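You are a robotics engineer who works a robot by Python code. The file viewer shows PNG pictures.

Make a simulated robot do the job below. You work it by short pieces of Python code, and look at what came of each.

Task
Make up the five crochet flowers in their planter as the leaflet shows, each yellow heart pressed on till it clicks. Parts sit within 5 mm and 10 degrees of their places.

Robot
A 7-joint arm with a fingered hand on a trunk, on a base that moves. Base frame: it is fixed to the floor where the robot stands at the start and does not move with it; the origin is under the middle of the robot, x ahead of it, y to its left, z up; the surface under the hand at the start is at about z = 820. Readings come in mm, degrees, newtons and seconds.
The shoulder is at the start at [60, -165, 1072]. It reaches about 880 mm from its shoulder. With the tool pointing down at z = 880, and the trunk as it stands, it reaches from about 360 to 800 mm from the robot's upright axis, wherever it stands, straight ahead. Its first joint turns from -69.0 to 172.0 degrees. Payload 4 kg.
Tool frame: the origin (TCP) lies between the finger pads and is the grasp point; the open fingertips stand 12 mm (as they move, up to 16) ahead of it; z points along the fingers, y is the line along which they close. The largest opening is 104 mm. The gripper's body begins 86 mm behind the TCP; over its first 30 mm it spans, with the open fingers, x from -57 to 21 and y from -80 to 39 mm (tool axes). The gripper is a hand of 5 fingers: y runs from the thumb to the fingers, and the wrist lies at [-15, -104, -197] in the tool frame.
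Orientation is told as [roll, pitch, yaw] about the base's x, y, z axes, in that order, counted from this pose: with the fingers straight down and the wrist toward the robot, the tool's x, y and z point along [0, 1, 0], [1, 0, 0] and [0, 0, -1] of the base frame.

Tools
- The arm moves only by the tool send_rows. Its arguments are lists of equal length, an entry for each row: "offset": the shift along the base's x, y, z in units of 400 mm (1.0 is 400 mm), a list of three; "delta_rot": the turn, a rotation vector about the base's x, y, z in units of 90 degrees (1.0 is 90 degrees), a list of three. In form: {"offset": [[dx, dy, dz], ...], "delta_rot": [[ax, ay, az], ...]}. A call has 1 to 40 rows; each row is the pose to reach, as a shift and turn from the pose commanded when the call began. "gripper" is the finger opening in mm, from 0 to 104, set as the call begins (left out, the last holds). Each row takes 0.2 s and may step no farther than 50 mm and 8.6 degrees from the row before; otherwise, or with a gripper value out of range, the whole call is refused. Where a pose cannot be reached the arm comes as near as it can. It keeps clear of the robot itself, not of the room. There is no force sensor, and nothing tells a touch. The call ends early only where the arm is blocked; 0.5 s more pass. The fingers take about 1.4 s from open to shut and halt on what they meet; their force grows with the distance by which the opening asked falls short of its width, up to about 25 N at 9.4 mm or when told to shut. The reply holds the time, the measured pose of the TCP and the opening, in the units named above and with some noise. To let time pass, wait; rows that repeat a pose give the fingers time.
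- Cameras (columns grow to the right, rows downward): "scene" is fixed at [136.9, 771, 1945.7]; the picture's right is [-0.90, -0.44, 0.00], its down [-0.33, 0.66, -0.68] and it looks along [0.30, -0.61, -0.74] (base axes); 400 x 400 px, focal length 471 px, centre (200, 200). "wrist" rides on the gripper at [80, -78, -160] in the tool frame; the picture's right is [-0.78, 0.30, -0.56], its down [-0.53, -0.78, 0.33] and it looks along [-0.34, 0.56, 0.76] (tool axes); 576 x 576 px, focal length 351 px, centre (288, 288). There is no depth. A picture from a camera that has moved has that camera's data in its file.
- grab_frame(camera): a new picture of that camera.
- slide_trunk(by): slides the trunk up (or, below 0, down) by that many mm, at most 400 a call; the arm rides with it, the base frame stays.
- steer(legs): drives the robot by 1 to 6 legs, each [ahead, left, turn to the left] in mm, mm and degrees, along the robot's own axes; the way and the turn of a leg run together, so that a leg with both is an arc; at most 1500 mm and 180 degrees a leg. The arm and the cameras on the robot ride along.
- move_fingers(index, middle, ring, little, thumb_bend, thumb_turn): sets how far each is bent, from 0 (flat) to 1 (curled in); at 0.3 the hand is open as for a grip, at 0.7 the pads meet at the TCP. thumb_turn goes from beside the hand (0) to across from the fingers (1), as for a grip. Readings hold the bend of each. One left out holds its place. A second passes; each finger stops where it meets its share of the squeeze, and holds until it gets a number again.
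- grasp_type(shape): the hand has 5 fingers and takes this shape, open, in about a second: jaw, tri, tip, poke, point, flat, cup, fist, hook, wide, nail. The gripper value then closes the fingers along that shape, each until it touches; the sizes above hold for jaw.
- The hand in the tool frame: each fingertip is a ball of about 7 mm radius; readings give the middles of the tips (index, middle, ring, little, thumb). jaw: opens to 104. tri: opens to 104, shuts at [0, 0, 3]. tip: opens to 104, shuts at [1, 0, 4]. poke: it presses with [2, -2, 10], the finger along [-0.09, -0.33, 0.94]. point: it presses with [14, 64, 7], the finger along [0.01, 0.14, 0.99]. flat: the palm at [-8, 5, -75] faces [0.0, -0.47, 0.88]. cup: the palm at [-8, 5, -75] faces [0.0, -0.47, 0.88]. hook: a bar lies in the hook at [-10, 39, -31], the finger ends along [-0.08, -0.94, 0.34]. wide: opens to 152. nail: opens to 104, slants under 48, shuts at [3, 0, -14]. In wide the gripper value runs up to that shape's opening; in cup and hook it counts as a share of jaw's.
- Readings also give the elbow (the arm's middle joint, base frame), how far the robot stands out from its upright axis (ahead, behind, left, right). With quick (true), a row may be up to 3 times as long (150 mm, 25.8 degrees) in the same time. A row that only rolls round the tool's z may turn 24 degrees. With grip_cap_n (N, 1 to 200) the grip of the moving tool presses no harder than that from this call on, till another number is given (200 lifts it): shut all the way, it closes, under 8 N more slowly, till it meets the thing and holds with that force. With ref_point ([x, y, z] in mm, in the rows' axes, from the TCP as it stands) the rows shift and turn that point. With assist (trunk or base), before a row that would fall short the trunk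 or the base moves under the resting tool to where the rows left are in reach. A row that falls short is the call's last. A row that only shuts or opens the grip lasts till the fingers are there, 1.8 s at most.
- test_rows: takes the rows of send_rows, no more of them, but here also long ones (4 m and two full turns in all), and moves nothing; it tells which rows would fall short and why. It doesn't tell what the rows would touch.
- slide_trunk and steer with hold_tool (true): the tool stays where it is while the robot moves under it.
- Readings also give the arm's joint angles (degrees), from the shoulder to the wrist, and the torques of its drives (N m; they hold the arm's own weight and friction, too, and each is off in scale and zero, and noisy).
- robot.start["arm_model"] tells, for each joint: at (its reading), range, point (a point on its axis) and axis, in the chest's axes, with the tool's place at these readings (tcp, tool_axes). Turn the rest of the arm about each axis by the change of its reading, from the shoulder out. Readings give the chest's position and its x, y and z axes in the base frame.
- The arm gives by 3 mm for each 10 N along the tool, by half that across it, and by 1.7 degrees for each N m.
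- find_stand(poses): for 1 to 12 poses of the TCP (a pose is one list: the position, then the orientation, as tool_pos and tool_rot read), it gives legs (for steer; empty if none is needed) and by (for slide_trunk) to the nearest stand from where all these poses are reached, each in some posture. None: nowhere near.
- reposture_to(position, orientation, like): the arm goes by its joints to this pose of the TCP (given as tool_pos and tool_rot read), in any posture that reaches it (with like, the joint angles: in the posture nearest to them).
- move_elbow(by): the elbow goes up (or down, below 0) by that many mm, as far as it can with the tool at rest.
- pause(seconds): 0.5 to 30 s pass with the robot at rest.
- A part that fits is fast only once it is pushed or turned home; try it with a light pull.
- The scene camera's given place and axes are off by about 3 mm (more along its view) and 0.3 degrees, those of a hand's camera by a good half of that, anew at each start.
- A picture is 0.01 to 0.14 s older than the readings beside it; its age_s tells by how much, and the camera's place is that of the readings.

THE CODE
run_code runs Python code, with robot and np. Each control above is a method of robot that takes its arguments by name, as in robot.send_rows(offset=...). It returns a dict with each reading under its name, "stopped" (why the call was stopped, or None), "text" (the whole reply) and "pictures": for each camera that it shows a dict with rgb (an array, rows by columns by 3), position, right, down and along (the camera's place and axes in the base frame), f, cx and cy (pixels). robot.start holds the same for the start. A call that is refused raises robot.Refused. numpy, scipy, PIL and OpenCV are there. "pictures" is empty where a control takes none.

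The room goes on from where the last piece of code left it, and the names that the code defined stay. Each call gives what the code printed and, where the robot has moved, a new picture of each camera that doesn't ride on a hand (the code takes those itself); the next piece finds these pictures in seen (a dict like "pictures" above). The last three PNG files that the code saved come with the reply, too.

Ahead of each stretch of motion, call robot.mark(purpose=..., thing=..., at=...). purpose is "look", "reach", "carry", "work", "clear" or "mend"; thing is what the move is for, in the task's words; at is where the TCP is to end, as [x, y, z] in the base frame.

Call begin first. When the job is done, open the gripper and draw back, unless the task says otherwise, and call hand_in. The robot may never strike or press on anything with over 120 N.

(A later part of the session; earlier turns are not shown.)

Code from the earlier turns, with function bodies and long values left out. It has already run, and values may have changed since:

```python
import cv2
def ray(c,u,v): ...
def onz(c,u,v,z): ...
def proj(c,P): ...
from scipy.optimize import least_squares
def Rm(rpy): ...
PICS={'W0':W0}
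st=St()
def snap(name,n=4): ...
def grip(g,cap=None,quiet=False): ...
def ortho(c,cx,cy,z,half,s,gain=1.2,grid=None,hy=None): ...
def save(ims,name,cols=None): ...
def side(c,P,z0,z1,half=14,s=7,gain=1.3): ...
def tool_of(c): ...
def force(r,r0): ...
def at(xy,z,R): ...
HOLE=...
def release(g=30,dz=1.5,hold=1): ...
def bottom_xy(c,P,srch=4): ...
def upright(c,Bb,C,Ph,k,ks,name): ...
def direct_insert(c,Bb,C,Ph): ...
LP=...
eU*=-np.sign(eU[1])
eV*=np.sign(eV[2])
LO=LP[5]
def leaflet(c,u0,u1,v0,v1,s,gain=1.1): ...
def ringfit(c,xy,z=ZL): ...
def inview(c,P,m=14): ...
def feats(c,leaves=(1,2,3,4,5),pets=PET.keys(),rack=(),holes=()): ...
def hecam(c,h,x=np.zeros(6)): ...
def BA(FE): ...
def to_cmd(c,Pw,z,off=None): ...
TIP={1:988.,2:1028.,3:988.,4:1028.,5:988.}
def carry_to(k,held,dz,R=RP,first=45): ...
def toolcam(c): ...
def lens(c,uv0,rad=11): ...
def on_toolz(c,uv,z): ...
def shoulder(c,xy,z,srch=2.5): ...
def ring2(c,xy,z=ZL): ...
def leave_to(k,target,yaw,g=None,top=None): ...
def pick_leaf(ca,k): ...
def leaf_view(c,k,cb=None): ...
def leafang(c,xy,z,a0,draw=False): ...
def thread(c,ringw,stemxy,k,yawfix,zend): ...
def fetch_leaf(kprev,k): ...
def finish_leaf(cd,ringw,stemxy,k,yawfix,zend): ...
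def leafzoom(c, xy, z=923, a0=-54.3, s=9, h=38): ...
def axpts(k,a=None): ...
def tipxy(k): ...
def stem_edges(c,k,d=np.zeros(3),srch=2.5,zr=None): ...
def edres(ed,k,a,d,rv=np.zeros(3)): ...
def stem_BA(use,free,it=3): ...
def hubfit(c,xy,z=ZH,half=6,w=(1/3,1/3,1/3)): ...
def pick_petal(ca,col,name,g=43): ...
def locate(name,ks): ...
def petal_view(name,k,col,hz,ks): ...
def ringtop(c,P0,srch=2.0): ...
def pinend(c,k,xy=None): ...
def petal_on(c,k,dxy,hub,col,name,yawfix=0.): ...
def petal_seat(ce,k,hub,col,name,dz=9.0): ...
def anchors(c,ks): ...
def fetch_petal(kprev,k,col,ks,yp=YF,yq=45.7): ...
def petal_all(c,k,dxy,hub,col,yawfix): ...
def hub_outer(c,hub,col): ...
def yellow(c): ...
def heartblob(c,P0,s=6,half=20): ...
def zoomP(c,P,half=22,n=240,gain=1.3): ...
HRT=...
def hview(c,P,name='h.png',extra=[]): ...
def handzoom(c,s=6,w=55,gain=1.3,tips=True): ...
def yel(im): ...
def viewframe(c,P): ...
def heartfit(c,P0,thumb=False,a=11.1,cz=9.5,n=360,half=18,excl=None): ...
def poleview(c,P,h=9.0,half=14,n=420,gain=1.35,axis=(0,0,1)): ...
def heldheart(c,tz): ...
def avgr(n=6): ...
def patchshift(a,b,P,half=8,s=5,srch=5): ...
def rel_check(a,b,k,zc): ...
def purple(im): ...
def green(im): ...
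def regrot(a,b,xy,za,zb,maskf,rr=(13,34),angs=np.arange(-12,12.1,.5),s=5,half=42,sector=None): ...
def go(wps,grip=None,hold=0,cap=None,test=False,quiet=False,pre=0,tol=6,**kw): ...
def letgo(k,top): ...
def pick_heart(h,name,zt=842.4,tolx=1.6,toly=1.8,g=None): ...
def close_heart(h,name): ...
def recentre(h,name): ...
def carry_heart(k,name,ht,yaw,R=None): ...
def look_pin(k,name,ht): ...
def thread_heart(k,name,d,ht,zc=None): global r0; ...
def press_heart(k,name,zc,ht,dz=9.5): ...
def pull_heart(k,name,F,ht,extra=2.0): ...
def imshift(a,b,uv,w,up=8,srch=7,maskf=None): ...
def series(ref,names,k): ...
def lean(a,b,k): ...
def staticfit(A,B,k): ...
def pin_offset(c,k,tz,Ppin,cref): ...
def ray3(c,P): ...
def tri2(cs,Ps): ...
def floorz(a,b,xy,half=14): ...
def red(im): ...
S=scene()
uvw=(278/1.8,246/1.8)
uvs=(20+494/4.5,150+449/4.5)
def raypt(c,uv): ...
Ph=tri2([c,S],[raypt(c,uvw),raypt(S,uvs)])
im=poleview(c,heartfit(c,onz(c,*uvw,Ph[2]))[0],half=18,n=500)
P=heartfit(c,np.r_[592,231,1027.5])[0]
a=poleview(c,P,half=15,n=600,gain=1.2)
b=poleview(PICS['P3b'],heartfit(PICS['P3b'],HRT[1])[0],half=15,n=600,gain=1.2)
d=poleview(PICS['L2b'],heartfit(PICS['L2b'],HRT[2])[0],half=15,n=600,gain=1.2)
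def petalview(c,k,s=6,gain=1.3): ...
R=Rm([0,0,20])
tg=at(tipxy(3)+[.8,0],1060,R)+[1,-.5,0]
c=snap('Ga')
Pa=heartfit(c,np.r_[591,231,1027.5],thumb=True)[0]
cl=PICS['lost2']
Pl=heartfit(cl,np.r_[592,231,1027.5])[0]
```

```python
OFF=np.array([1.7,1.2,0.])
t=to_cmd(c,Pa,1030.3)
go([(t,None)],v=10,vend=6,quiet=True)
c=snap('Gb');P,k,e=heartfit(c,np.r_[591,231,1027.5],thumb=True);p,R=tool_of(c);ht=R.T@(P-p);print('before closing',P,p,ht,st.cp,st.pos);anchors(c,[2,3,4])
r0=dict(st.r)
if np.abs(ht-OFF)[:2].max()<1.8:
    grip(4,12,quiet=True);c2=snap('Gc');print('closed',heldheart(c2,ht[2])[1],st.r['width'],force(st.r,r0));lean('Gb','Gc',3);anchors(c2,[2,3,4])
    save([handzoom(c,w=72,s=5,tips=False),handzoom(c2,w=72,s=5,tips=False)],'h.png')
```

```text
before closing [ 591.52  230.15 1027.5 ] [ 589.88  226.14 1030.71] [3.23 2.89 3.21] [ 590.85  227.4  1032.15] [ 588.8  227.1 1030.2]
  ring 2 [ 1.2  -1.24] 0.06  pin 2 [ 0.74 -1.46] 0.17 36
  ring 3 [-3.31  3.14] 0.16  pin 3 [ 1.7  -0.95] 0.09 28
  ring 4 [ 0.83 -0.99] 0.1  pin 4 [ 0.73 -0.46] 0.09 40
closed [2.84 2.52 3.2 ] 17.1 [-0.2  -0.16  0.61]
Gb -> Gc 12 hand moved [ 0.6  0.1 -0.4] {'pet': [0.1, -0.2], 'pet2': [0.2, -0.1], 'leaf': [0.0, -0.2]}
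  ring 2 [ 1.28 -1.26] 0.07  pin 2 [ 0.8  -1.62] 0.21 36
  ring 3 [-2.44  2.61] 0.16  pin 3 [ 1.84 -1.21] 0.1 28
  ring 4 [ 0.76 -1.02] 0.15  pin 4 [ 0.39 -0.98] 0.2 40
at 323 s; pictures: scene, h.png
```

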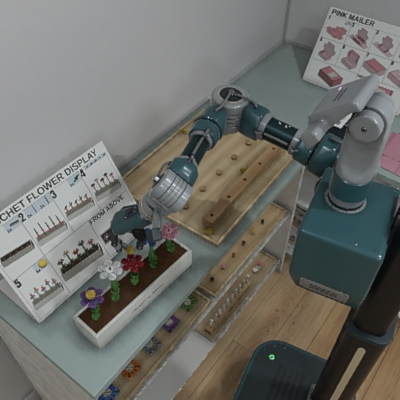

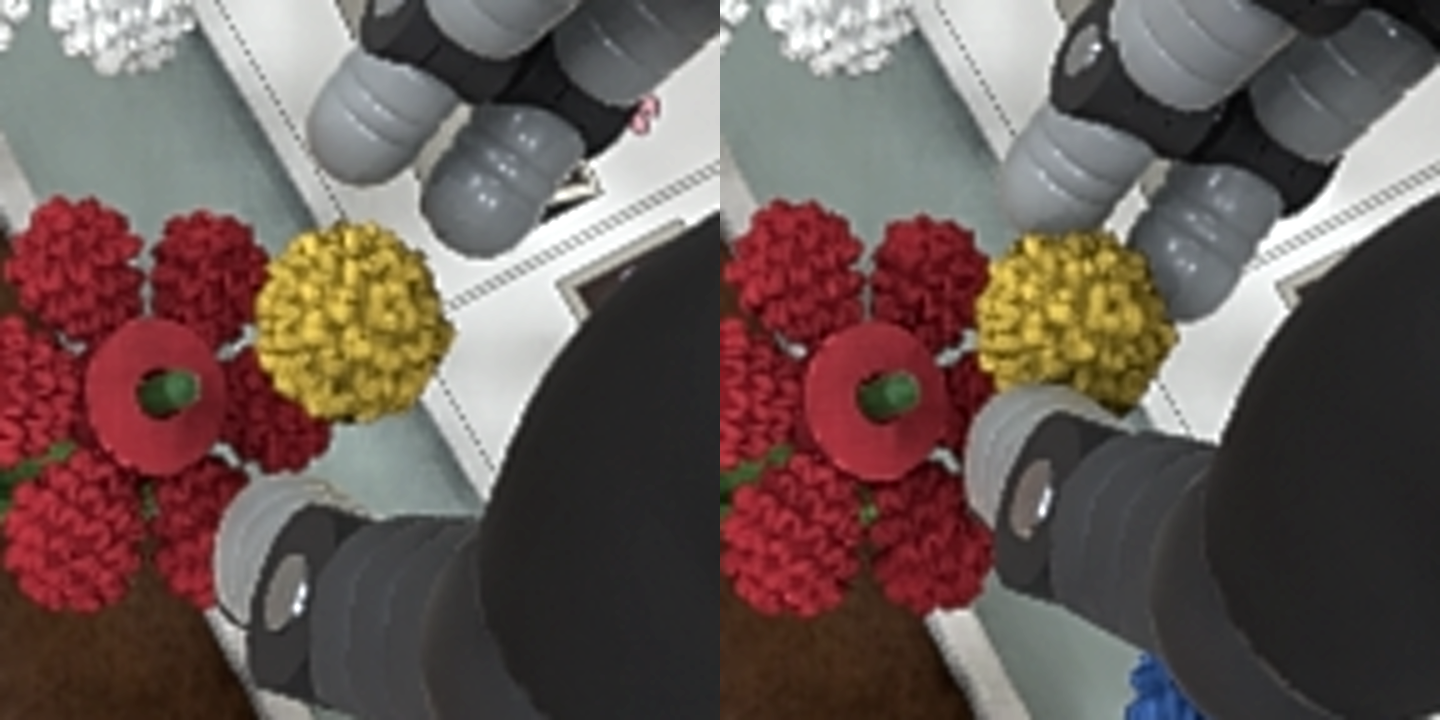

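```python
def gstate(nm,ref='Gc'):
    c=snap(nm);F=force(st.r,r0)
    try: h=heldheart(c,3.2)[1]
    except Exception: h=None
    print(nm,'F',F,'cam',tool_of(c)[0],'cmd',st.cp,'w',st.r['width'],'in hand',h)
    try: lean(ref,nm,3)
    except Exception as e: print('lean',e)
    anchors(c,[2,3,4])
    save([handzoom(PICS[ref],w=72,s=5,tips=False),handzoom(c,w=72,s=5,tips=False)],'h.png')
go([(st.cp+[0,0,5],None)],v=2.5,vend=2.5,quiet=True);gstate('Gd')
```

```text
Gd F [ 0.03 -0.08  0.2 ] cam [ 589.35  227.84 1035.04] cmd [ 590.85  227.4  1037.15] w 15.9 in hand [2.9  2.23 3.2 ]
Gc -> Gd 11 hand moved [-0.6  0.4  5.8] {'pet': [1.8, -0.8], 'pet2': [1.6, -0.0], 'leaf': [1.6, -0.4]}
  ring 2 [ 0.39 -0.06] 0.05  pin 2 [-0.6  -0.27] 0.21 35
  ring 3 [-3.49  3.54] 0.17  pin 3 [ 3.27 -0.49] 0.05 28
  ring 4 [-0.34  0.89] 0.1  pin 4 [-0.8   1.05] 0.11 40
at 325 s; pictures: scene, h.png
```

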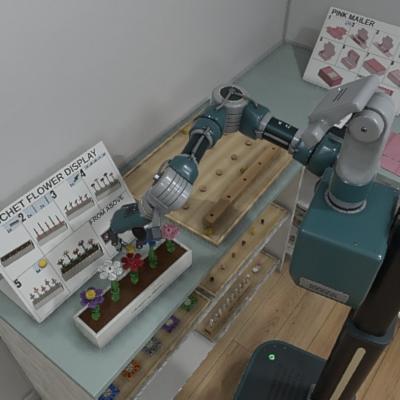

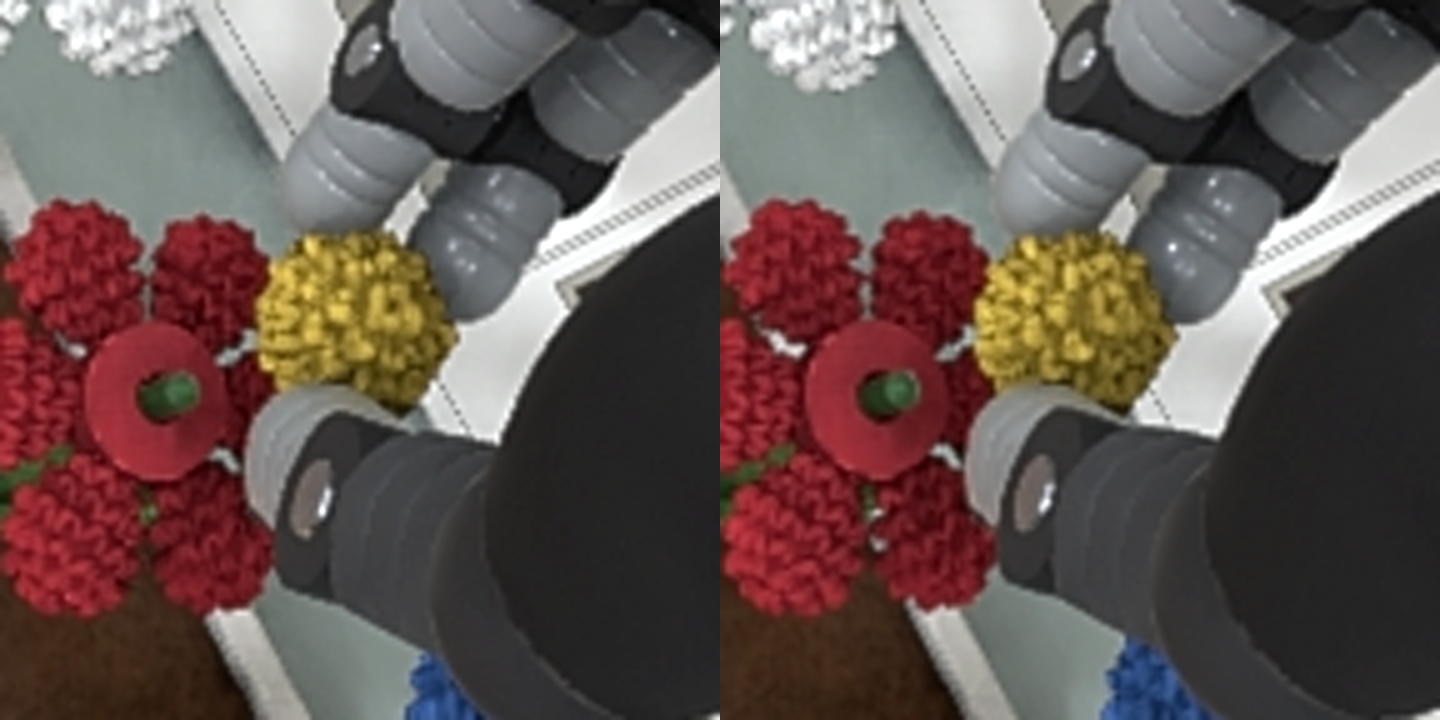

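```python
go([(np.r_[st.cp[:2]+[.3,.5],1016.0],None)],v=3.5,vend=2.5,quiet=True,tol=25);gstate('Ge')
```

```text
Ge F [ 0.12 -0.82 19.83] cam [ 592.43  229.3  1024.25] cmd [ 591.15  227.9  1016.  ] w 16.9 in hand [0.08 4.96 3.24]
Gc -> Ge 8 hand moved [ 2.   2.2 -6.6] {'pet': [0.1, 1.1], 'pet2': [-0.5, 1.8], 'leaf': [-0.4, 0.6]}
  ring 2 [ 1.4  -0.08] 0.04  pin 2 [ 0.86 -0.5 ] 0.1 37
  ring 3 [-2.83  0.5 ] 0.44  pin 3 [2.58 1.69] 0.08 29
  ring 4 [ 0.82 -0.01] 0.1  pin 4 [0.48 0.18] 0.15 41
at 326 s; pictures: scene, h.png
```

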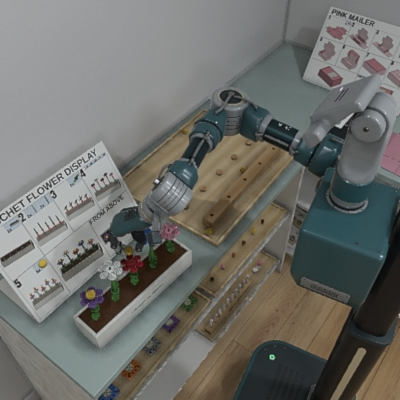

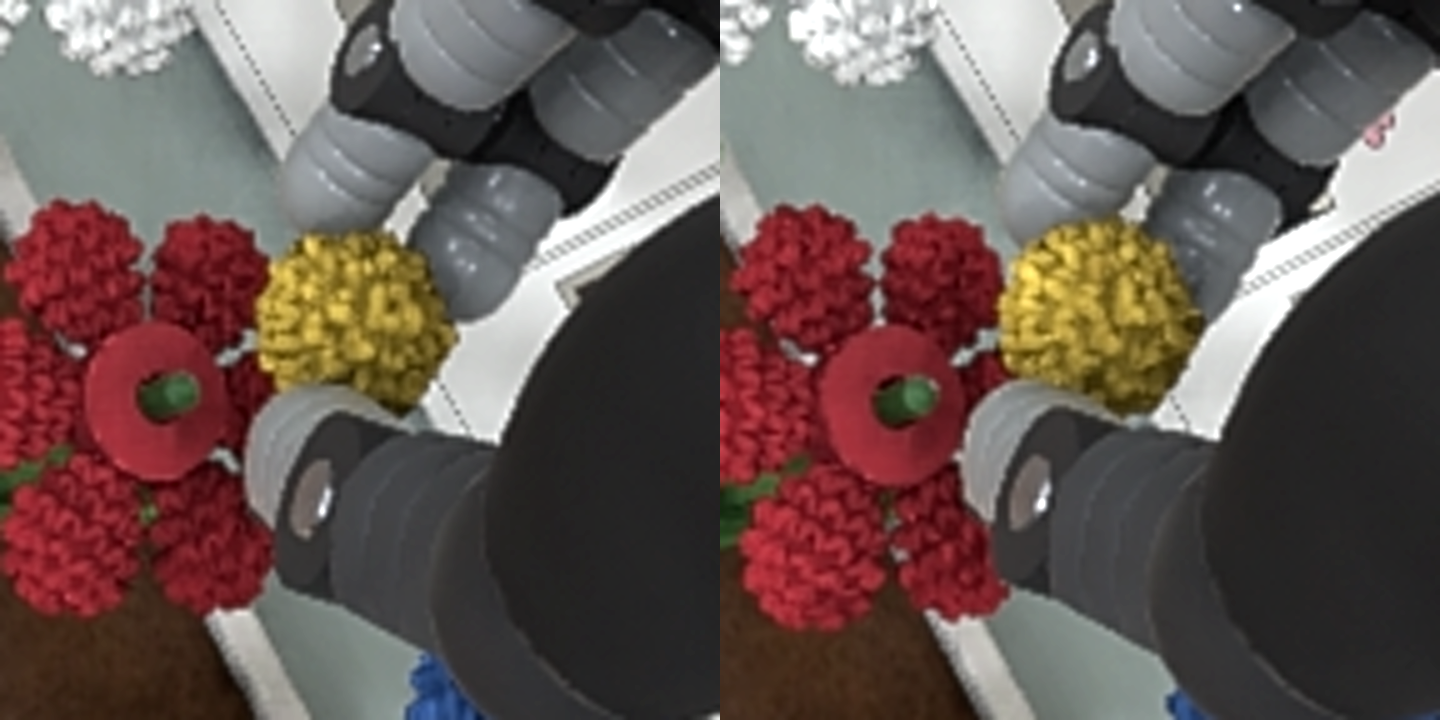

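```python
def world_shift(a,b):
    """shift of the planter against table, leaflet and tray between two hand pictures (px, after pose)"""
    A,B=PICS[a],PICS[b];out={}
    pts={'hole2':np.r_[HOLE[2],888],'hole4':np.r_[HOLE[4],888],'hole1':np.r_[HOLE[1],888],'pet2':np.r_[HOLE[2]+[-18,0],1016],'pet4':np.r_[HOLE[4]+[-18,0],1016]}
    for n,(u,v) in {'leaf5':(0,0)}.items(): pass
    for n,(uu,vv) in LP.items(): pts[n]=LO+eU*uu+eV*vv
    for n,P in pts.items():
        uv=proj(A,P);pr=proj(B,P)-uv
        if not(32<uv[0]<544 and 32<uv[1]<544): continue
        s,m=imshift(A,B,uv,12,up=5,srch=19);out[n]=((s-pr).round(1).tolist(),round(m,2))
    return out
c=PICS['Gc'];LP={}
for n,uv in {'L5':(222,190),'Lheart':(298,178),'Lfig':(275,245)}.items():
    d=ray(c,*uv);nn=np.cross(eU,eV);P=c['position']+d*((LO-c['position'])@nn)/(d@nn);LP[n]=((P-LO)@eU,(P-LO)@eV)
print(world_shift('Gc','Ge'))
G0=np.array([591.0,227.8]);dirS=-np.array([np.cos(np.radians(20)),np.sin(np.radians(20))])
go([(np.r_[G0,1026.0],None),(np.r_[G0+dirS*7,1028.0],None)],v=4,vend=2.5,blend=1,quiet=True,tol=25,cap=16,grip=2);gstate('Gf');print(world_shift('Gc','Gf'))
save(PICS['Gf']['rgb'],'h2.png')
```

```text
{'hole2': ([-0.9, -1.1], 0.91), 'hole4': ([-0.2, -0.8], 0.74), 'hole1': ([-1.0, -1.2], 0.91), 'pet2': ([-1.5, -1.4], 0.49), 'pet4': ([-1.4, -1.7], 0.75), 'L5': ([-0.6, -0.8], 0.91), 'Lheart': ([-0.8, -1.0], 0.92), 'Lfig': ([-0.6, -0.7], 0.95)}
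Gf F [ 2.69  1.09 -1.92] cam [ 584.25  225.36 1026.4 ] cmd [ 584.42  225.41 1028.  ] w 15.4 in hand [0.83 4.4  3.21]
Gc -> Gf 7 hand moved [-6.6 -2.  -3.4] {'pet': [-4.9, -1.7], 'pet2': [-4.7, -1.7], 'leaf': [-2.9, -1.0]}
  ring 2 [1.48 0.01] 0.09  pin 2 [ 1.03 -0.29] 0.19 38
  ring 3 [2.64 1.88] 0.31  pin 3 [-2.88 -1.36] 0.07 30
  ring 4 [0.61 0.64] 0.1  pin 4 [0.5  0.55] 0.11 41
{'hole2': ([-0.7, -1.6], 0.85), 'hole4': ([-0.4, -2.5], 0.74), 'hole1': ([-1.0, -1.3], 0.9), 'pet2': ([-7.4, 0.4], 0.49), 'pet4': ([-1.8, -2.1], 0.77), 'L5': ([-6.9, -13.7], 0.93), 'Lheart': ([-1.0, -0.7], 0.93), 'Lfig': ([-1.0, -0.8], 0.96)}
at 328 s; pictures: scene, h.png, h2.png
```

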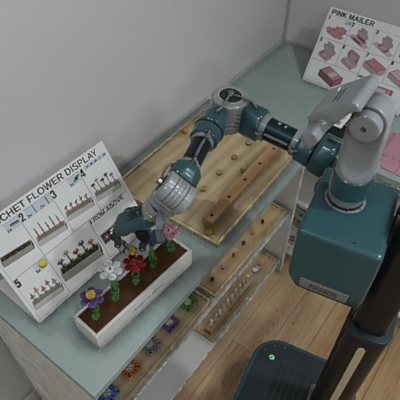

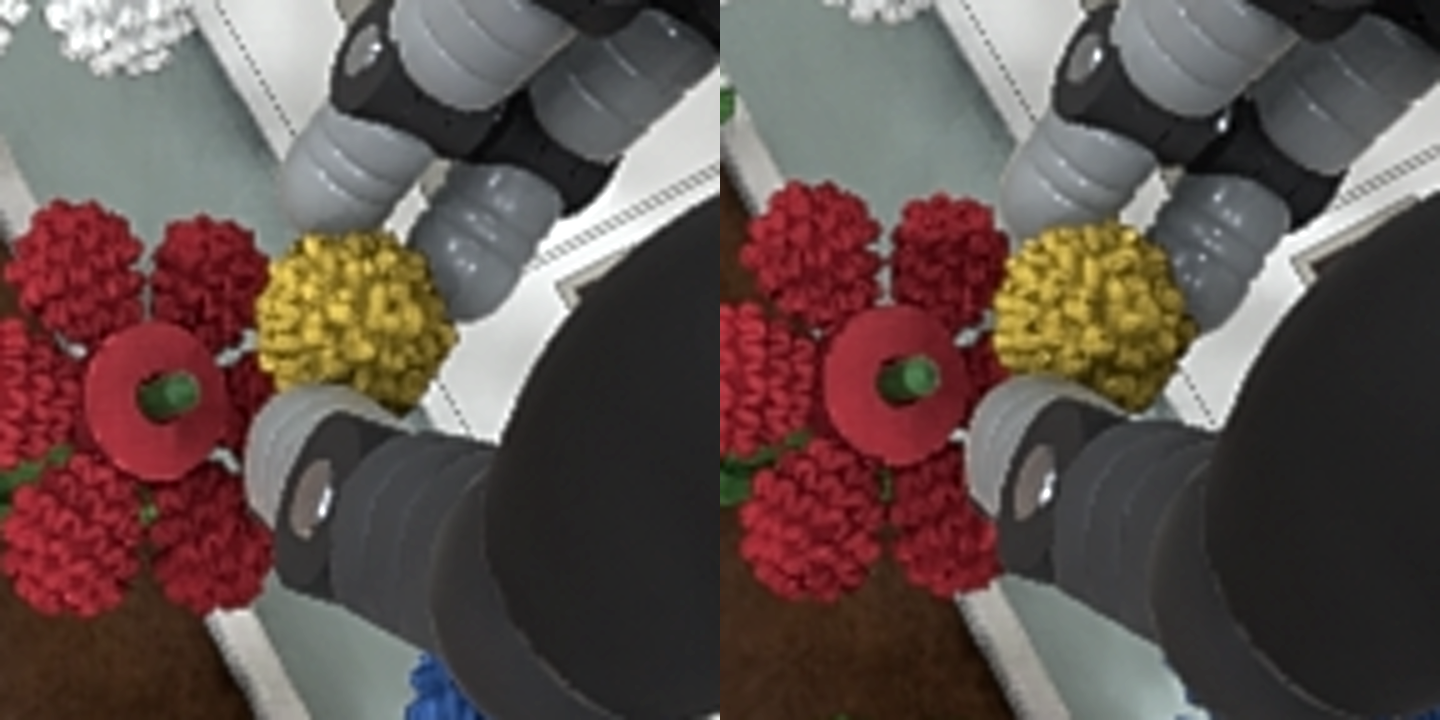

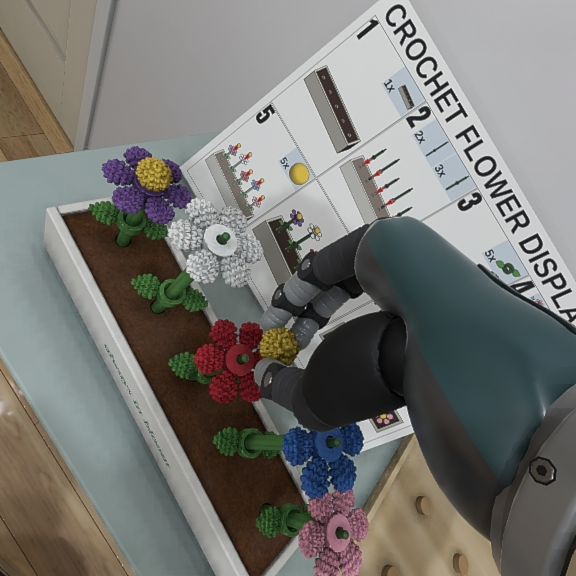

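```python
go([(np.r_[G0+dirS*9.5,1028.5],None),(np.r_[G0+dirS*10,1035.0],None)],v=2.5,vend=2.5,blend=1,quiet=True,tol=25);gstate('Gg',ref='Gf');print(world_shift('Gf','Gg'))
save(PICS['Gg']['rgb'],'h2.png')
```

```text
Gg F [-0.27 -0.31  1.28] cam [ 580.41  223.88 1034.07] cmd [ 581.6   224.38 1035.  ] w 15.1 in hand [0.68 4.46 3.21]
Gf -> Gg 11 hand moved [-3.4 -2.2  7.5] {'pet': [5.6, 0.3], 'pet2': [5.0, 1.0], 'leaf': [3.2, -0.6]}
  ring 2 [0.93 0.44] 0.06  pin 2 [0.49 0.22] 0.14 37
  ring 3 [-3.74  4.03] 0.13  pin 3 [2.14 0.24] 0.05 30
  ring 4 [0.39 0.62] 0.13  pin 4 [0.19 0.84] 0.13 40
{'hole2': ([-0.5, -0.1], 0.92), 'hole4': ([-0.8, -0.8], 0.75), 'hole1': ([-0.5, -0.2], 0.95), 'pet2': ([-1.1, -0.5], 0.78), 'pet4': ([-0.6, 0.2], 0.81), 'L5': ([-0.5, -0.7], 0.9), 'Lheart': ([-0.2, -0.4], 0.92), 'Lfig': ([-0.2, -0.2], 0.95)}
at 329 s; pictures: scene, h.png, h2.png
```

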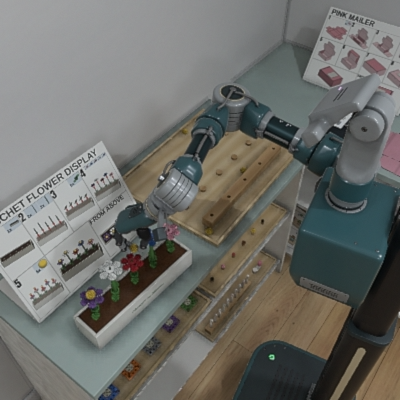

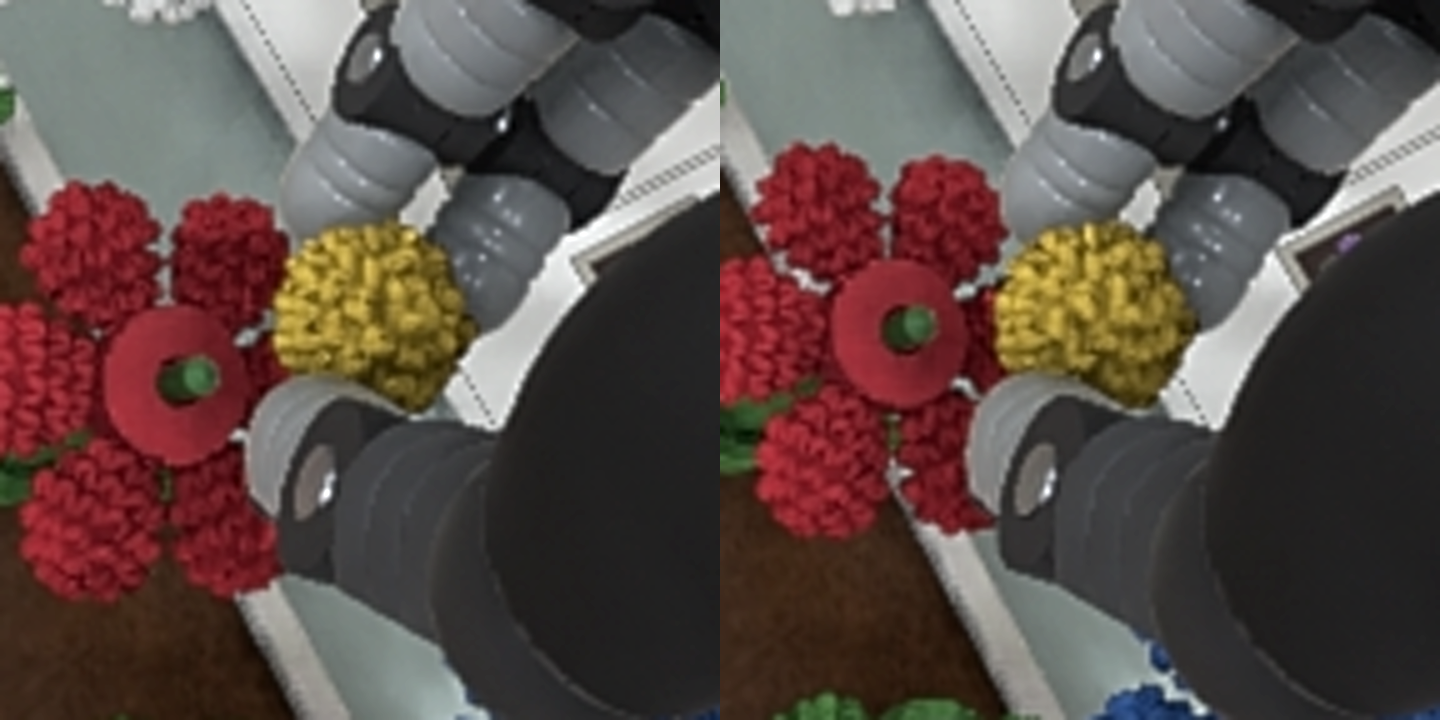

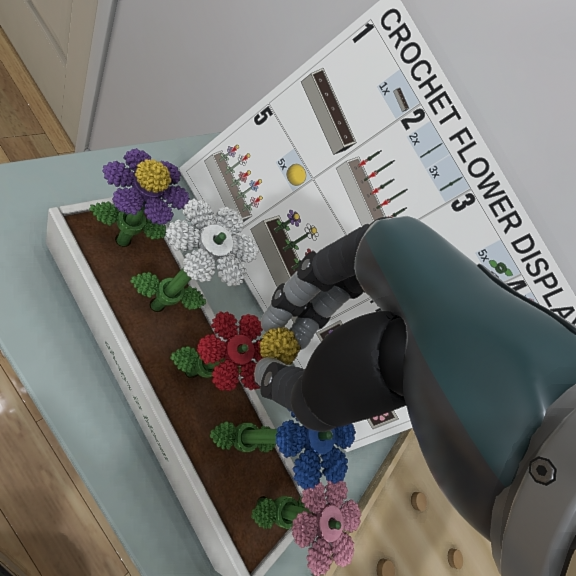

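```python
ht=np.array([2.0,2.9,0.2]);R=Rm([0,0,24]);Pt=np.r_[HOLE[2],TIP[2]+30]-R@ht+[1,-.5,1.5]
robot.mark(purpose='carry',thing='yellow heart',at=(np.r_[HOLE[2],1028.5]-R@ht).tolist())
go([(np.r_[st.cp[:2],1061],None),(Pt,R)],v=22,blend=12,vend=7,acc=8,cap=11)
P,Pp=look_pin(2,'W',ht)
```

```text
t 331.0 pos [605.5, 293.6, 1059.9] rot [0.0, -0.1, 23.7] w 15.4 stopped None 
  q [98.7, 0.4, -86.9, 92.3, 63.8, -79.6, 70.9] elbow [503.3, -82.7, 1240.3] chest [113.0, 65.3, 1187.1] 
  tips [[9.1, 13.9, 4.8], [-8.9, 14.1, 3.1], [-24.9, -5.7, -66.3], [-37.0, -5.9, -70.4], [-0.4, -14.0, 3.2]] 
  tq [16.42, 1.58, 7.32, -0.45, -0.78, 0.31, 0.05]
heart [ 606.97  294.72 1059.09] [2.39 2.34 0.2 ] 0.967543465031057 pin [ 607.21  293.14 1025.7 ] 0.29911286760600664 pin-heart [ 0.24 -1.59] tool [ 605.79  291.59 1059.29] [ 605.5  293.6 1059.9] [ 606.06  291.39 1059.7 ]
  ring 1 [-0.69  2.78] 0.07  pin 1 [-1.07 -1.11] 0.08 28
  ring 2 [ 1.  -1.4] 0.1  pin 2 [ 0.46 -1.78] 0.3 30
  ring 3 [ 1.31 -0.41] 0.09  pin 3 [ 2.34 -2.03] 0.05 30
at 331 s; pictures: scene, h.png
```

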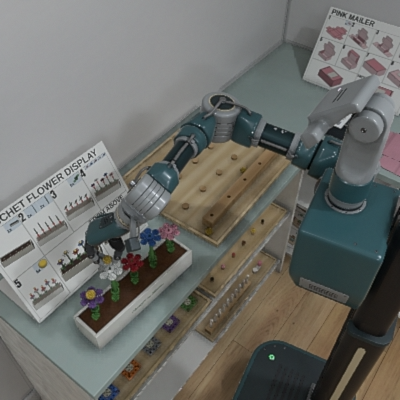

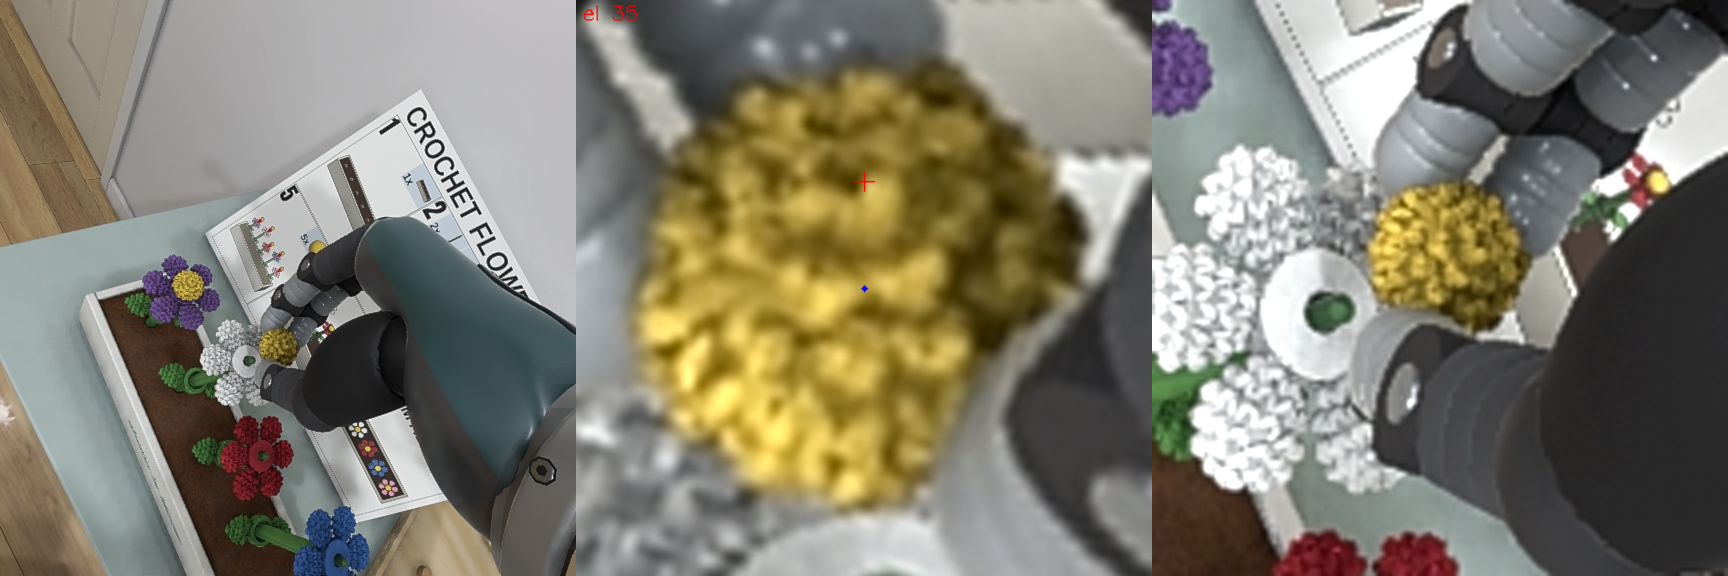

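```python
DONE={1}
ok,zc=thread_heart(2,'W',[0.3,-1.5],ht,zc=1029.4)
if ok: F=press_heart(2,'W',zc,ht,dz=6)
```

```text
on pin: force [0.42 0.12 0.18] shift in hand [0.21 0.09 0.  ] heart [ 607.97  294.99 1030.8 ] tool [ 606.79  291.64 1031.  ] [ 606.36  289.89 1033.4 ] w 15.4
  ring 1 [-1.27 -1.  ] 0.0  pin 1 [-1.19  0.14] 0.12 31
  ring 3 [-0.25  0.85] 0.16  pin 3 [1.69 0.14] 0.01 33
pressed: force [-0.29 -0.22 11.76] in hand [2.51 2.52 0.21] heart [ 607.04  295.18 1028.26] tool [ 605.74  291.87 1028.44] [ 606.36  289.89 1023.4 ] w 15.7
  ring 1 [-0.94  0.22] 0.0  pin 1 [-0.07  0.2 ] 0.08 32
  ring 3 [0.93 1.18] 0.05  pin 3 [1.5  0.44] 0.08 34
at 333 s; pictures: scene, h.png
```

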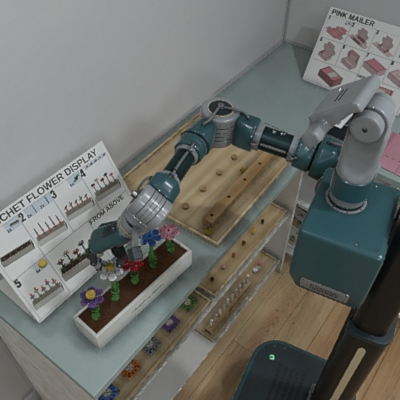

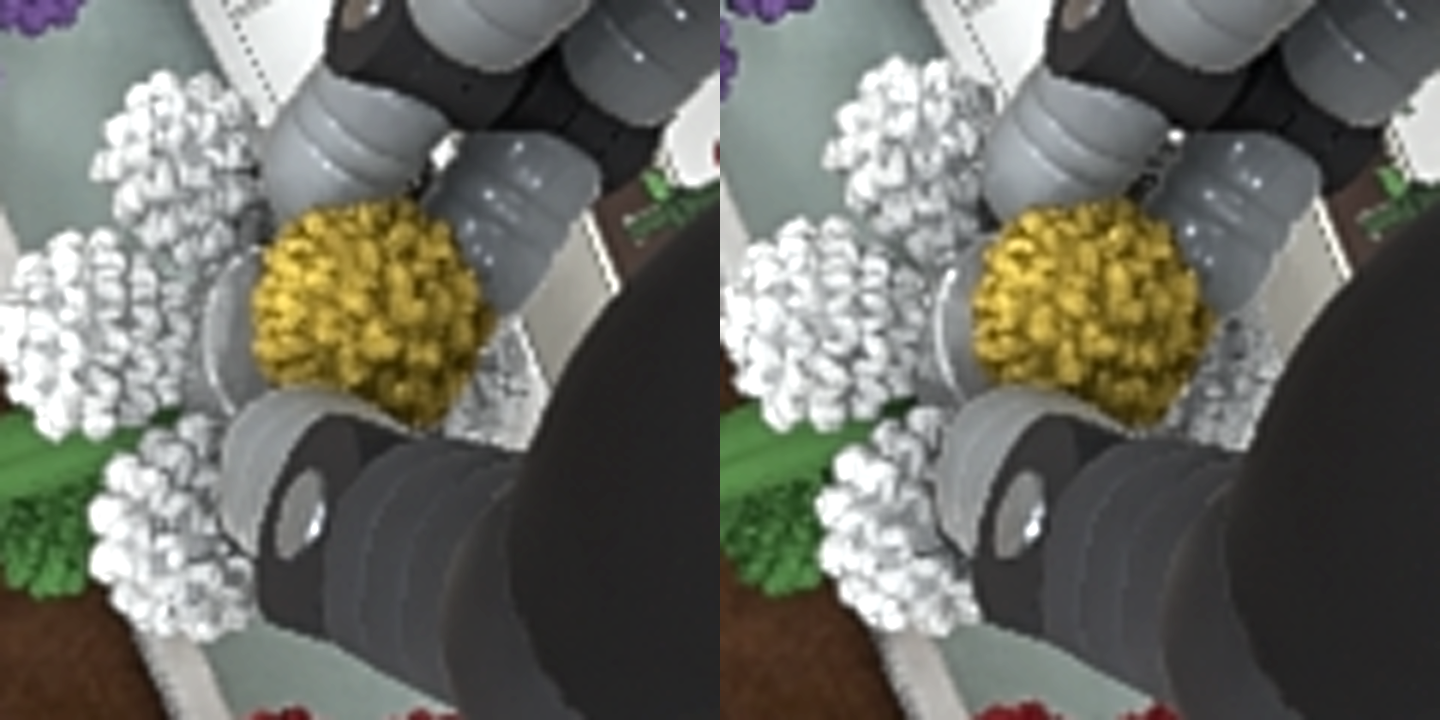

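```python
robot.mark(purpose='work',thing='yellow heart',at=np.r_[st.cp[:2],1032].tolist())
go([(np.r_[st.cp[:2],1031.5],None)],v=5,vend=4,quiet=True,tol=12)
go([(np.r_[st.cp[:2]+[0,.6],1035.0],None)],v=3,vend=3,quiet=True,grip=24,cap=8,pre=1)
c=snap('Wg');p,R=tool_of(c);P,sc,e=heartfit(c,np.r_[HOLE[2],1028.3],thumb=True);ht=R.T@(P-p);print('open',P,ht,p,st.pos);anchors(c,[3])
save([handzoom(PICS['Wf'],w=60,s=6,tips=False),handzoom(c,w=60,s=6,tips=False)],'h.png')
```

```text
open [ 608.2   295.12 1028.3 ] [2.42 3.05 5.16] [ 606.38  291.67 1033.46] [ 605.3  292.2 1034.1]
  ring 3 [-0.16  1.64] 0.21  pin 3 [0.71 0.48] 0.08 33
at 336 s; pictures: scene, h.png
```

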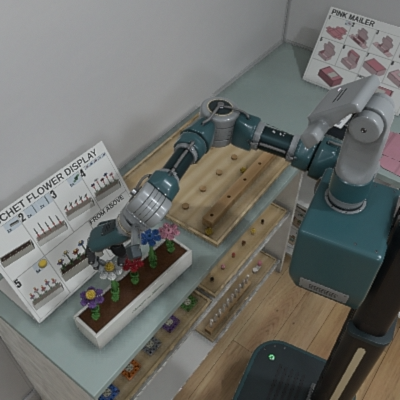

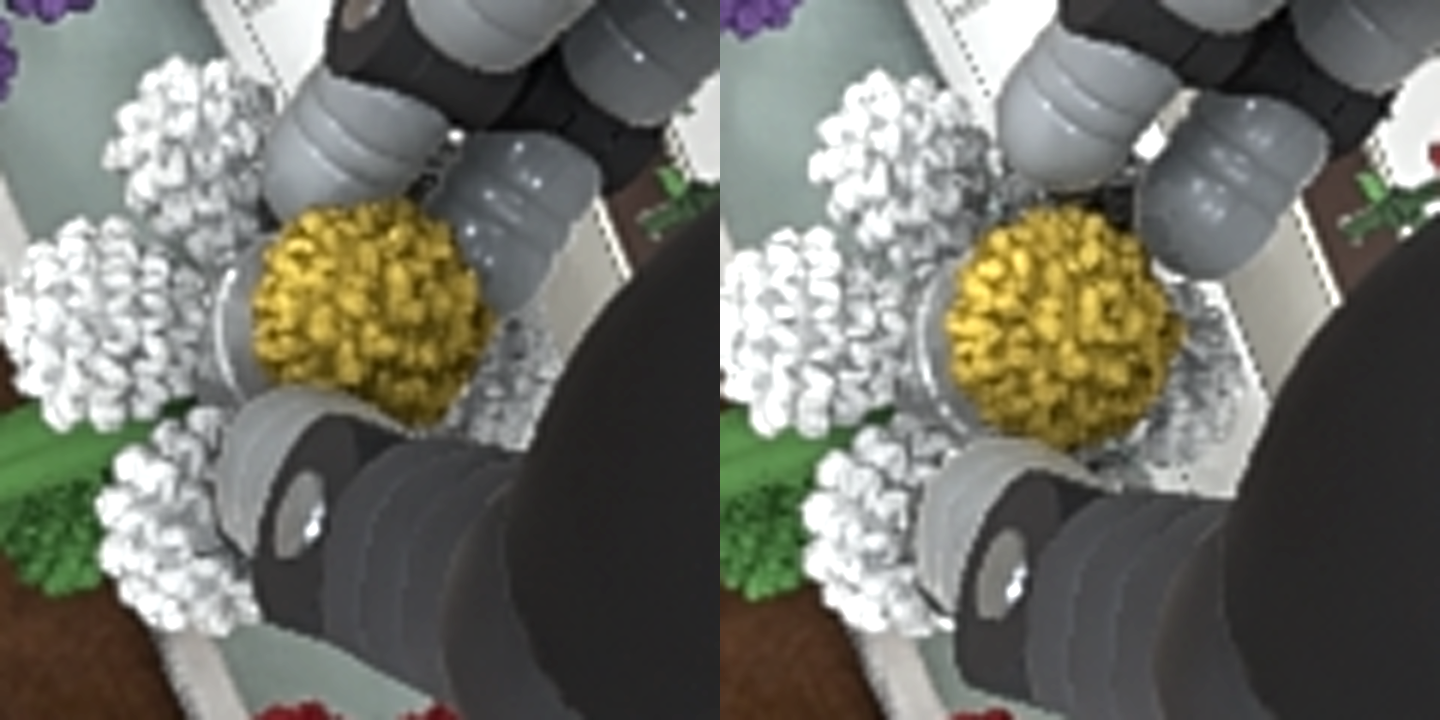

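```python
d=st.cR@np.array([0.6,1.2,0])+[0,0,2.0]
go([(st.cp+d,None)],v=4,vend=4,quiet=True)
grip(8,8,quiet=True);c=snap('We');r0=dict(st.r);print('w',st.r['width'],heldheart(c,5.7)[1],tool_of(c)[0]);series('Wg',['We'],2)
ht=np.array([1.7,1.7,5.7]);zc=st.cp[2]
F=press_heart(2,'W',zc,ht,dz=10.5);series('Wg',['Wf'],2)
```

```text
w 14.8 [2.56 1.39 5.7 ] [ 607.96  292.76 1034.7 ]
px per mm of height [ 0.94 -0.36]
We heart-petals: height -0.4 side 0.48 {'heart': ([-1.2, 2.0], 0.77), 'petA': ([-1.2, 1.1], 0.83), 'petB': ([-1.4, 1.1], 0.8), 'petC': ([-1.0, 0.9], 0.66)}
pressed: force [-0.5  -0.55 13.48] in hand [1.69 2.06 5.7 ] heart [ 607.79  294.62 1026.43] tool [ 606.54  292.21 1032.11] [ 607.22  291.53 1026.5 ] w 15.5
  ring 1 [-0.79 -1.03] 0.04  pin 1 [-0.88 -0.61] 0.3 31
  ring 3 [ 1.6  -0.41] 0.07  pin 3 [0.72 0.21] 0.05 33
px per mm of height [ 0.94 -0.36]
Wf heart-petals: height -0.9 side 0.15 {'heart': ([0.2, 2.0], 0.76), 'petA': ([0.9, 1.5], 0.84), 'petB': ([0.8, 1.2], 0.79), 'petC': ([1.4, 1.5], 0.6)}
at 339 s; pictures: scene, h.png
```

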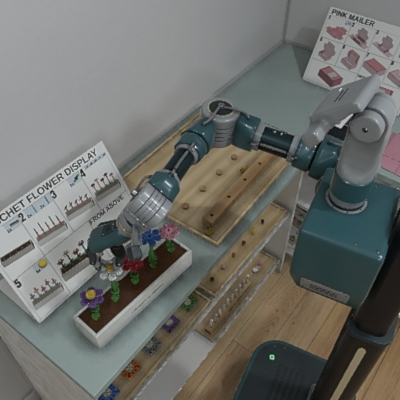

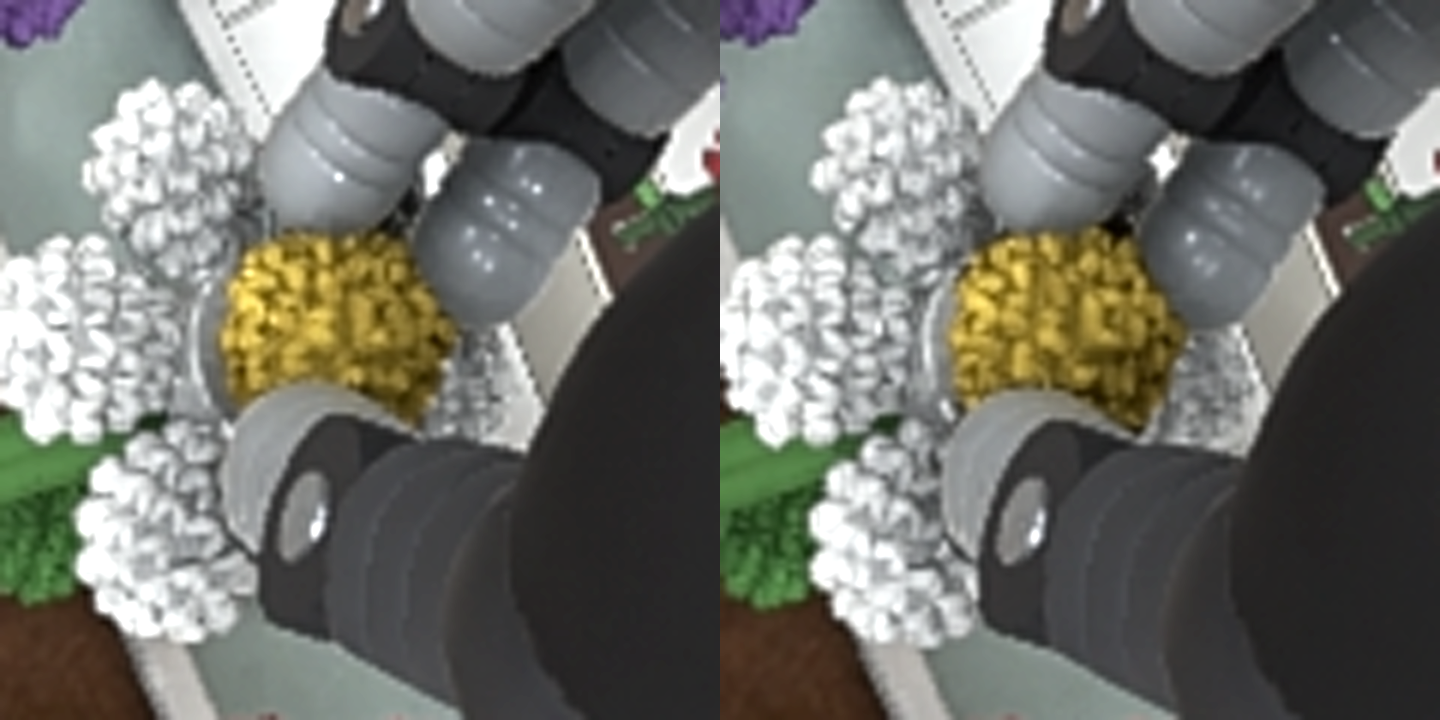

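```python
def white(im):
    im=im.astype(float);return (im.min(2)>110)&(im.max(2)-im.min(2)<14)
def blue(im):
    im=im.astype(float);return (im[...,2]>im[...,0]*1.6)&(im[...,2]>im[...,1]*1.25)
def pink(im):
    im=im.astype(float);return (im[...,0]>im[...,1]*1.2)&(im[...,2]>im[...,1]*1.05)&(im[...,0]<im[...,1]*2.0)
MASK={1:purple,2:white,3:red,4:blue,5:pink}
def turned(a,b,k,dz=0):
    A=np.arange(-9,9.1,.5);z=TIP[k]-11;c=PICS[a];v=c['position'][:2]-HOLE[k];az=np.degrees(np.arctan2(v[1],v[0]))
    p=regrot(PICS[a],PICS[b],HOLE[k],z,z+dz,MASK[k],sector=(az-22,80),angs=A,rr=(13,29));l=regrot(PICS[a],PICS[b],HOLE[k],924,924+dz,green,rr=(8,36),sector=(130,40),angs=A)
    print('turn',a,b,'petals',p[:2],'leaf',l[:2]);return p[1],l[1]
go([(np.r_[st.cp[:2],1039.5],None)],v=5,vend=3,quiet=True)
c=snap('Wh');print('force',force(st.r,r0),tool_of(c)[0],st.r['width']);series('Wf',['Wh'],2);lean('Wg','Wh',2);turned('Wg','Wh',2,3)
save([handzoom(PICS['Wf'],w=60,s=6,tips=False),handzoom(c,w=60,s=6,tips=False)],'h.png')
```

```text
force [ 0.67  0.68 -1.37] [ 607.03  290.59 1039.06] 14.6
px per mm of height [ 0.94 -0.37]
Wh heart-petals: height -0.3 side 0.24 {'heart': ([-1.6, 0.9], 0.75), 'petA': ([-1.4, 0.4], 0.77), 'petB': ([-1.4, 0.4], 0.82), 'petC': ([-1.6, 0.2], 0.89)}
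Wg -> Wh 8 hand moved [-0.6  0.1  4.4] {'pet': [0.6, -1.4], 'pet2': [0.8, -1.0], 'leaf': [0.3, -0.7]}
turn Wg Wh petals (0.841, np.float64(0.0)) leaf (0.874, np.float64(1.0))
at 340 s; pictures: scene, h.png
```

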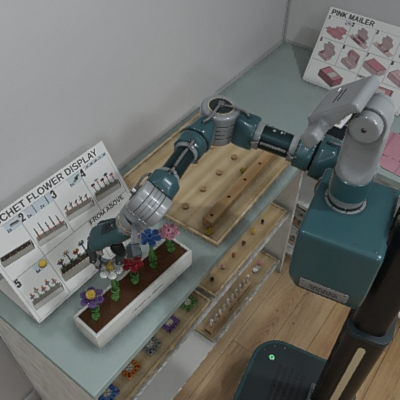

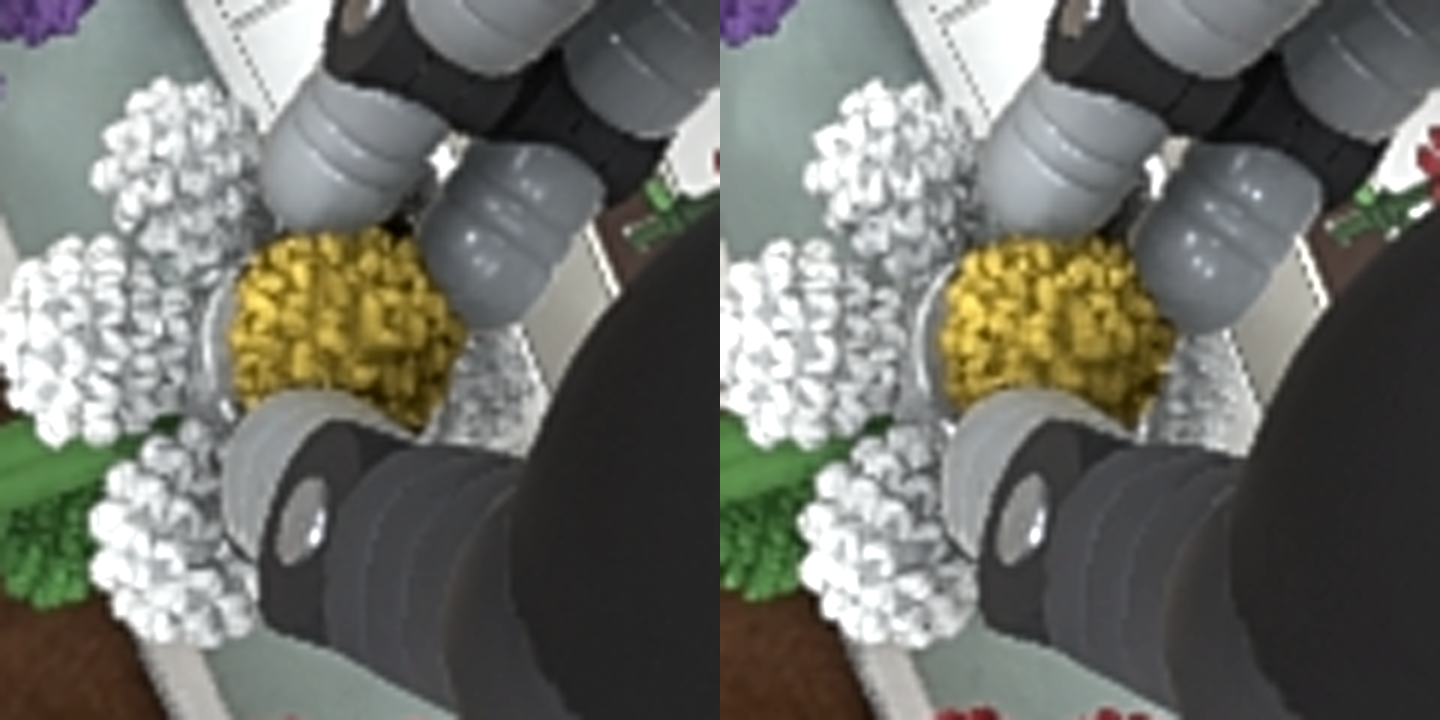

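```python
robot.mark(purpose='clear',thing='yellow heart',at=np.r_[st.cp[:2],1070].tolist())
go([(np.r_[st.cp[:2],1034.5],None)],v=4,vend=3,quiet=True)
release(30,dz=.5,hold=2)
c=snap('Wi');lean('Wg','Wi',2);turned('Wg','Wi',2);series('Wg',['Wi'],2)
def petal_angle(c,k,draw=True,s=6):
    z=TIP[k]-13.5;h=38;im=ortho(c,HOLE[k][0],HOLE[k][1],z,h,s,1.15);m=MASK[k](cv2.GaussianBlur(im,(0,0),2)).astype(np.uint8)
    m=cv2.morphologyEx(m,cv2.MORPH_CLOSE,np.ones((5,5),np.uint8))
    n=h*s;i,j=np.mgrid[0:2*n,0:2*n];X=(n-i-.5)/s;Y=(n-j-.5)/s
    def model(v):
        o=np.zeros(X.shape)
        for a in np.radians(75.7+v[2]+60*np.arange(6)):
            u=(X-v[0])*np.cos(a)+(Y-v[1])*np.sin(a)-v[3];w=-(X-v[0])*np.sin(a)+(Y-v[1])*np.cos(a)
            o=np.maximum(o,1/(1+np.exp(np.clip((np.hypot(u/v[4],w/v[5])-1)*12,-30,30))))
        return o
    oth=cv2.dilate((yel(im)|(im.max(2).astype(int)-im.min(2)<14)&(im.max(2)<150)).astype(np.uint8),np.ones((7,7),np.uint8))>0
    use=(np.hypot(X,Y)>17)&(np.hypot(X,Y)<34)&~(oth&(m==0));use[1::2]=False;use[:,1::2]=False
    Xs,Ys=X,Y;X,Y=X[use],Y[use];mm=m[use].astype(float)
    sol=least_squares(lambda v:np.r_[model(v)-mm,(v[3]-19.5)*2,(v[4]-10)*2],[0,0,0,19.5,10,9],loss='soft_l1',f_scale=.5);v=sol.x
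    for a in np.radians(75.7+v[2]+60*np.arange(6)):
        cx,cy=v[0]+v[3]*np.cos(a),v[1]+v[3]*np.sin(a)
        cv2.ellipse(im,((n-cy*s,n-cx*s),(2*v[5]*s,2*v[4]*s),-np.degrees(a)),(255,255,0),1)
    cv2.putText(im,'%d: %.1f'%(k,v[2]),(5,20),0,.7,(255,0,0),2)
    return v,im
ims=[]
for nm,k in [('Wd',1),('Wi',1),('Ga',1),('P1g',1),('Wd',3),('Ga',2),('lost2',4),('lost2',5)]:
    v,im=petal_angle(PICS[nm],k);print(nm,k,v.round(1));ims.append(im)
save(ims,'h.png',4)
save([leafzoom(PICS[nm],HOLE[k]) for nm,k in [('Wd',1),('Gg',1),('Ga',1),('Gg',2),('Wd',3),('Ga',3)]],'h2.png',2)
```

```text
Wg -> Wi 7 hand moved [-1.2  0.5 -1.1] {'pet': [-0.4, -0.2], 'pet2': [-0.9, 0.3], 'leaf': [-0.9, -0.2]}
turn Wg Wi petals (0.849, np.float64(1.5)) leaf (0.88, np.float64(2.5))
px per mm of height [ 0.94 -0.36]
Wi heart-petals: height -0.9 side 0.12 {'heart': ([1.5, -0.1], 0.78), 'petA': ([2.2, -0.2], 0.81), 'petB': ([1.5, -1.0], 0.62), 'petC': ([3.1, -0.8], 0.54)}
Wd 1 [ 1.  -2.3 -7.  20.4  9.5  9.9]
Wi 1 [ 1.4 -0.7 -7.2 20.7  9.5 10.2]
Ga 1 [ 0.9 -0.2 -7.  20.6  9.2  9.7]
P1g 1 [ 1.1 -1.1 -1.  20.2  9.9 10.3]
Wd 3 [ 2.9 -3.   0.8 19.9  9.8  9.9]
Ga 2 [ 9.4 -3.9 -5.4 20.7 15.9 23.9]
lost2 4 [ 1.9  0.4  0.7 20.6  9.7  9.9]
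lost2 5 [ 2.1 -0.2  0.1 20.1  9.9  9.9]
at 343 s; pictures: scene, h.png, h2.png
```

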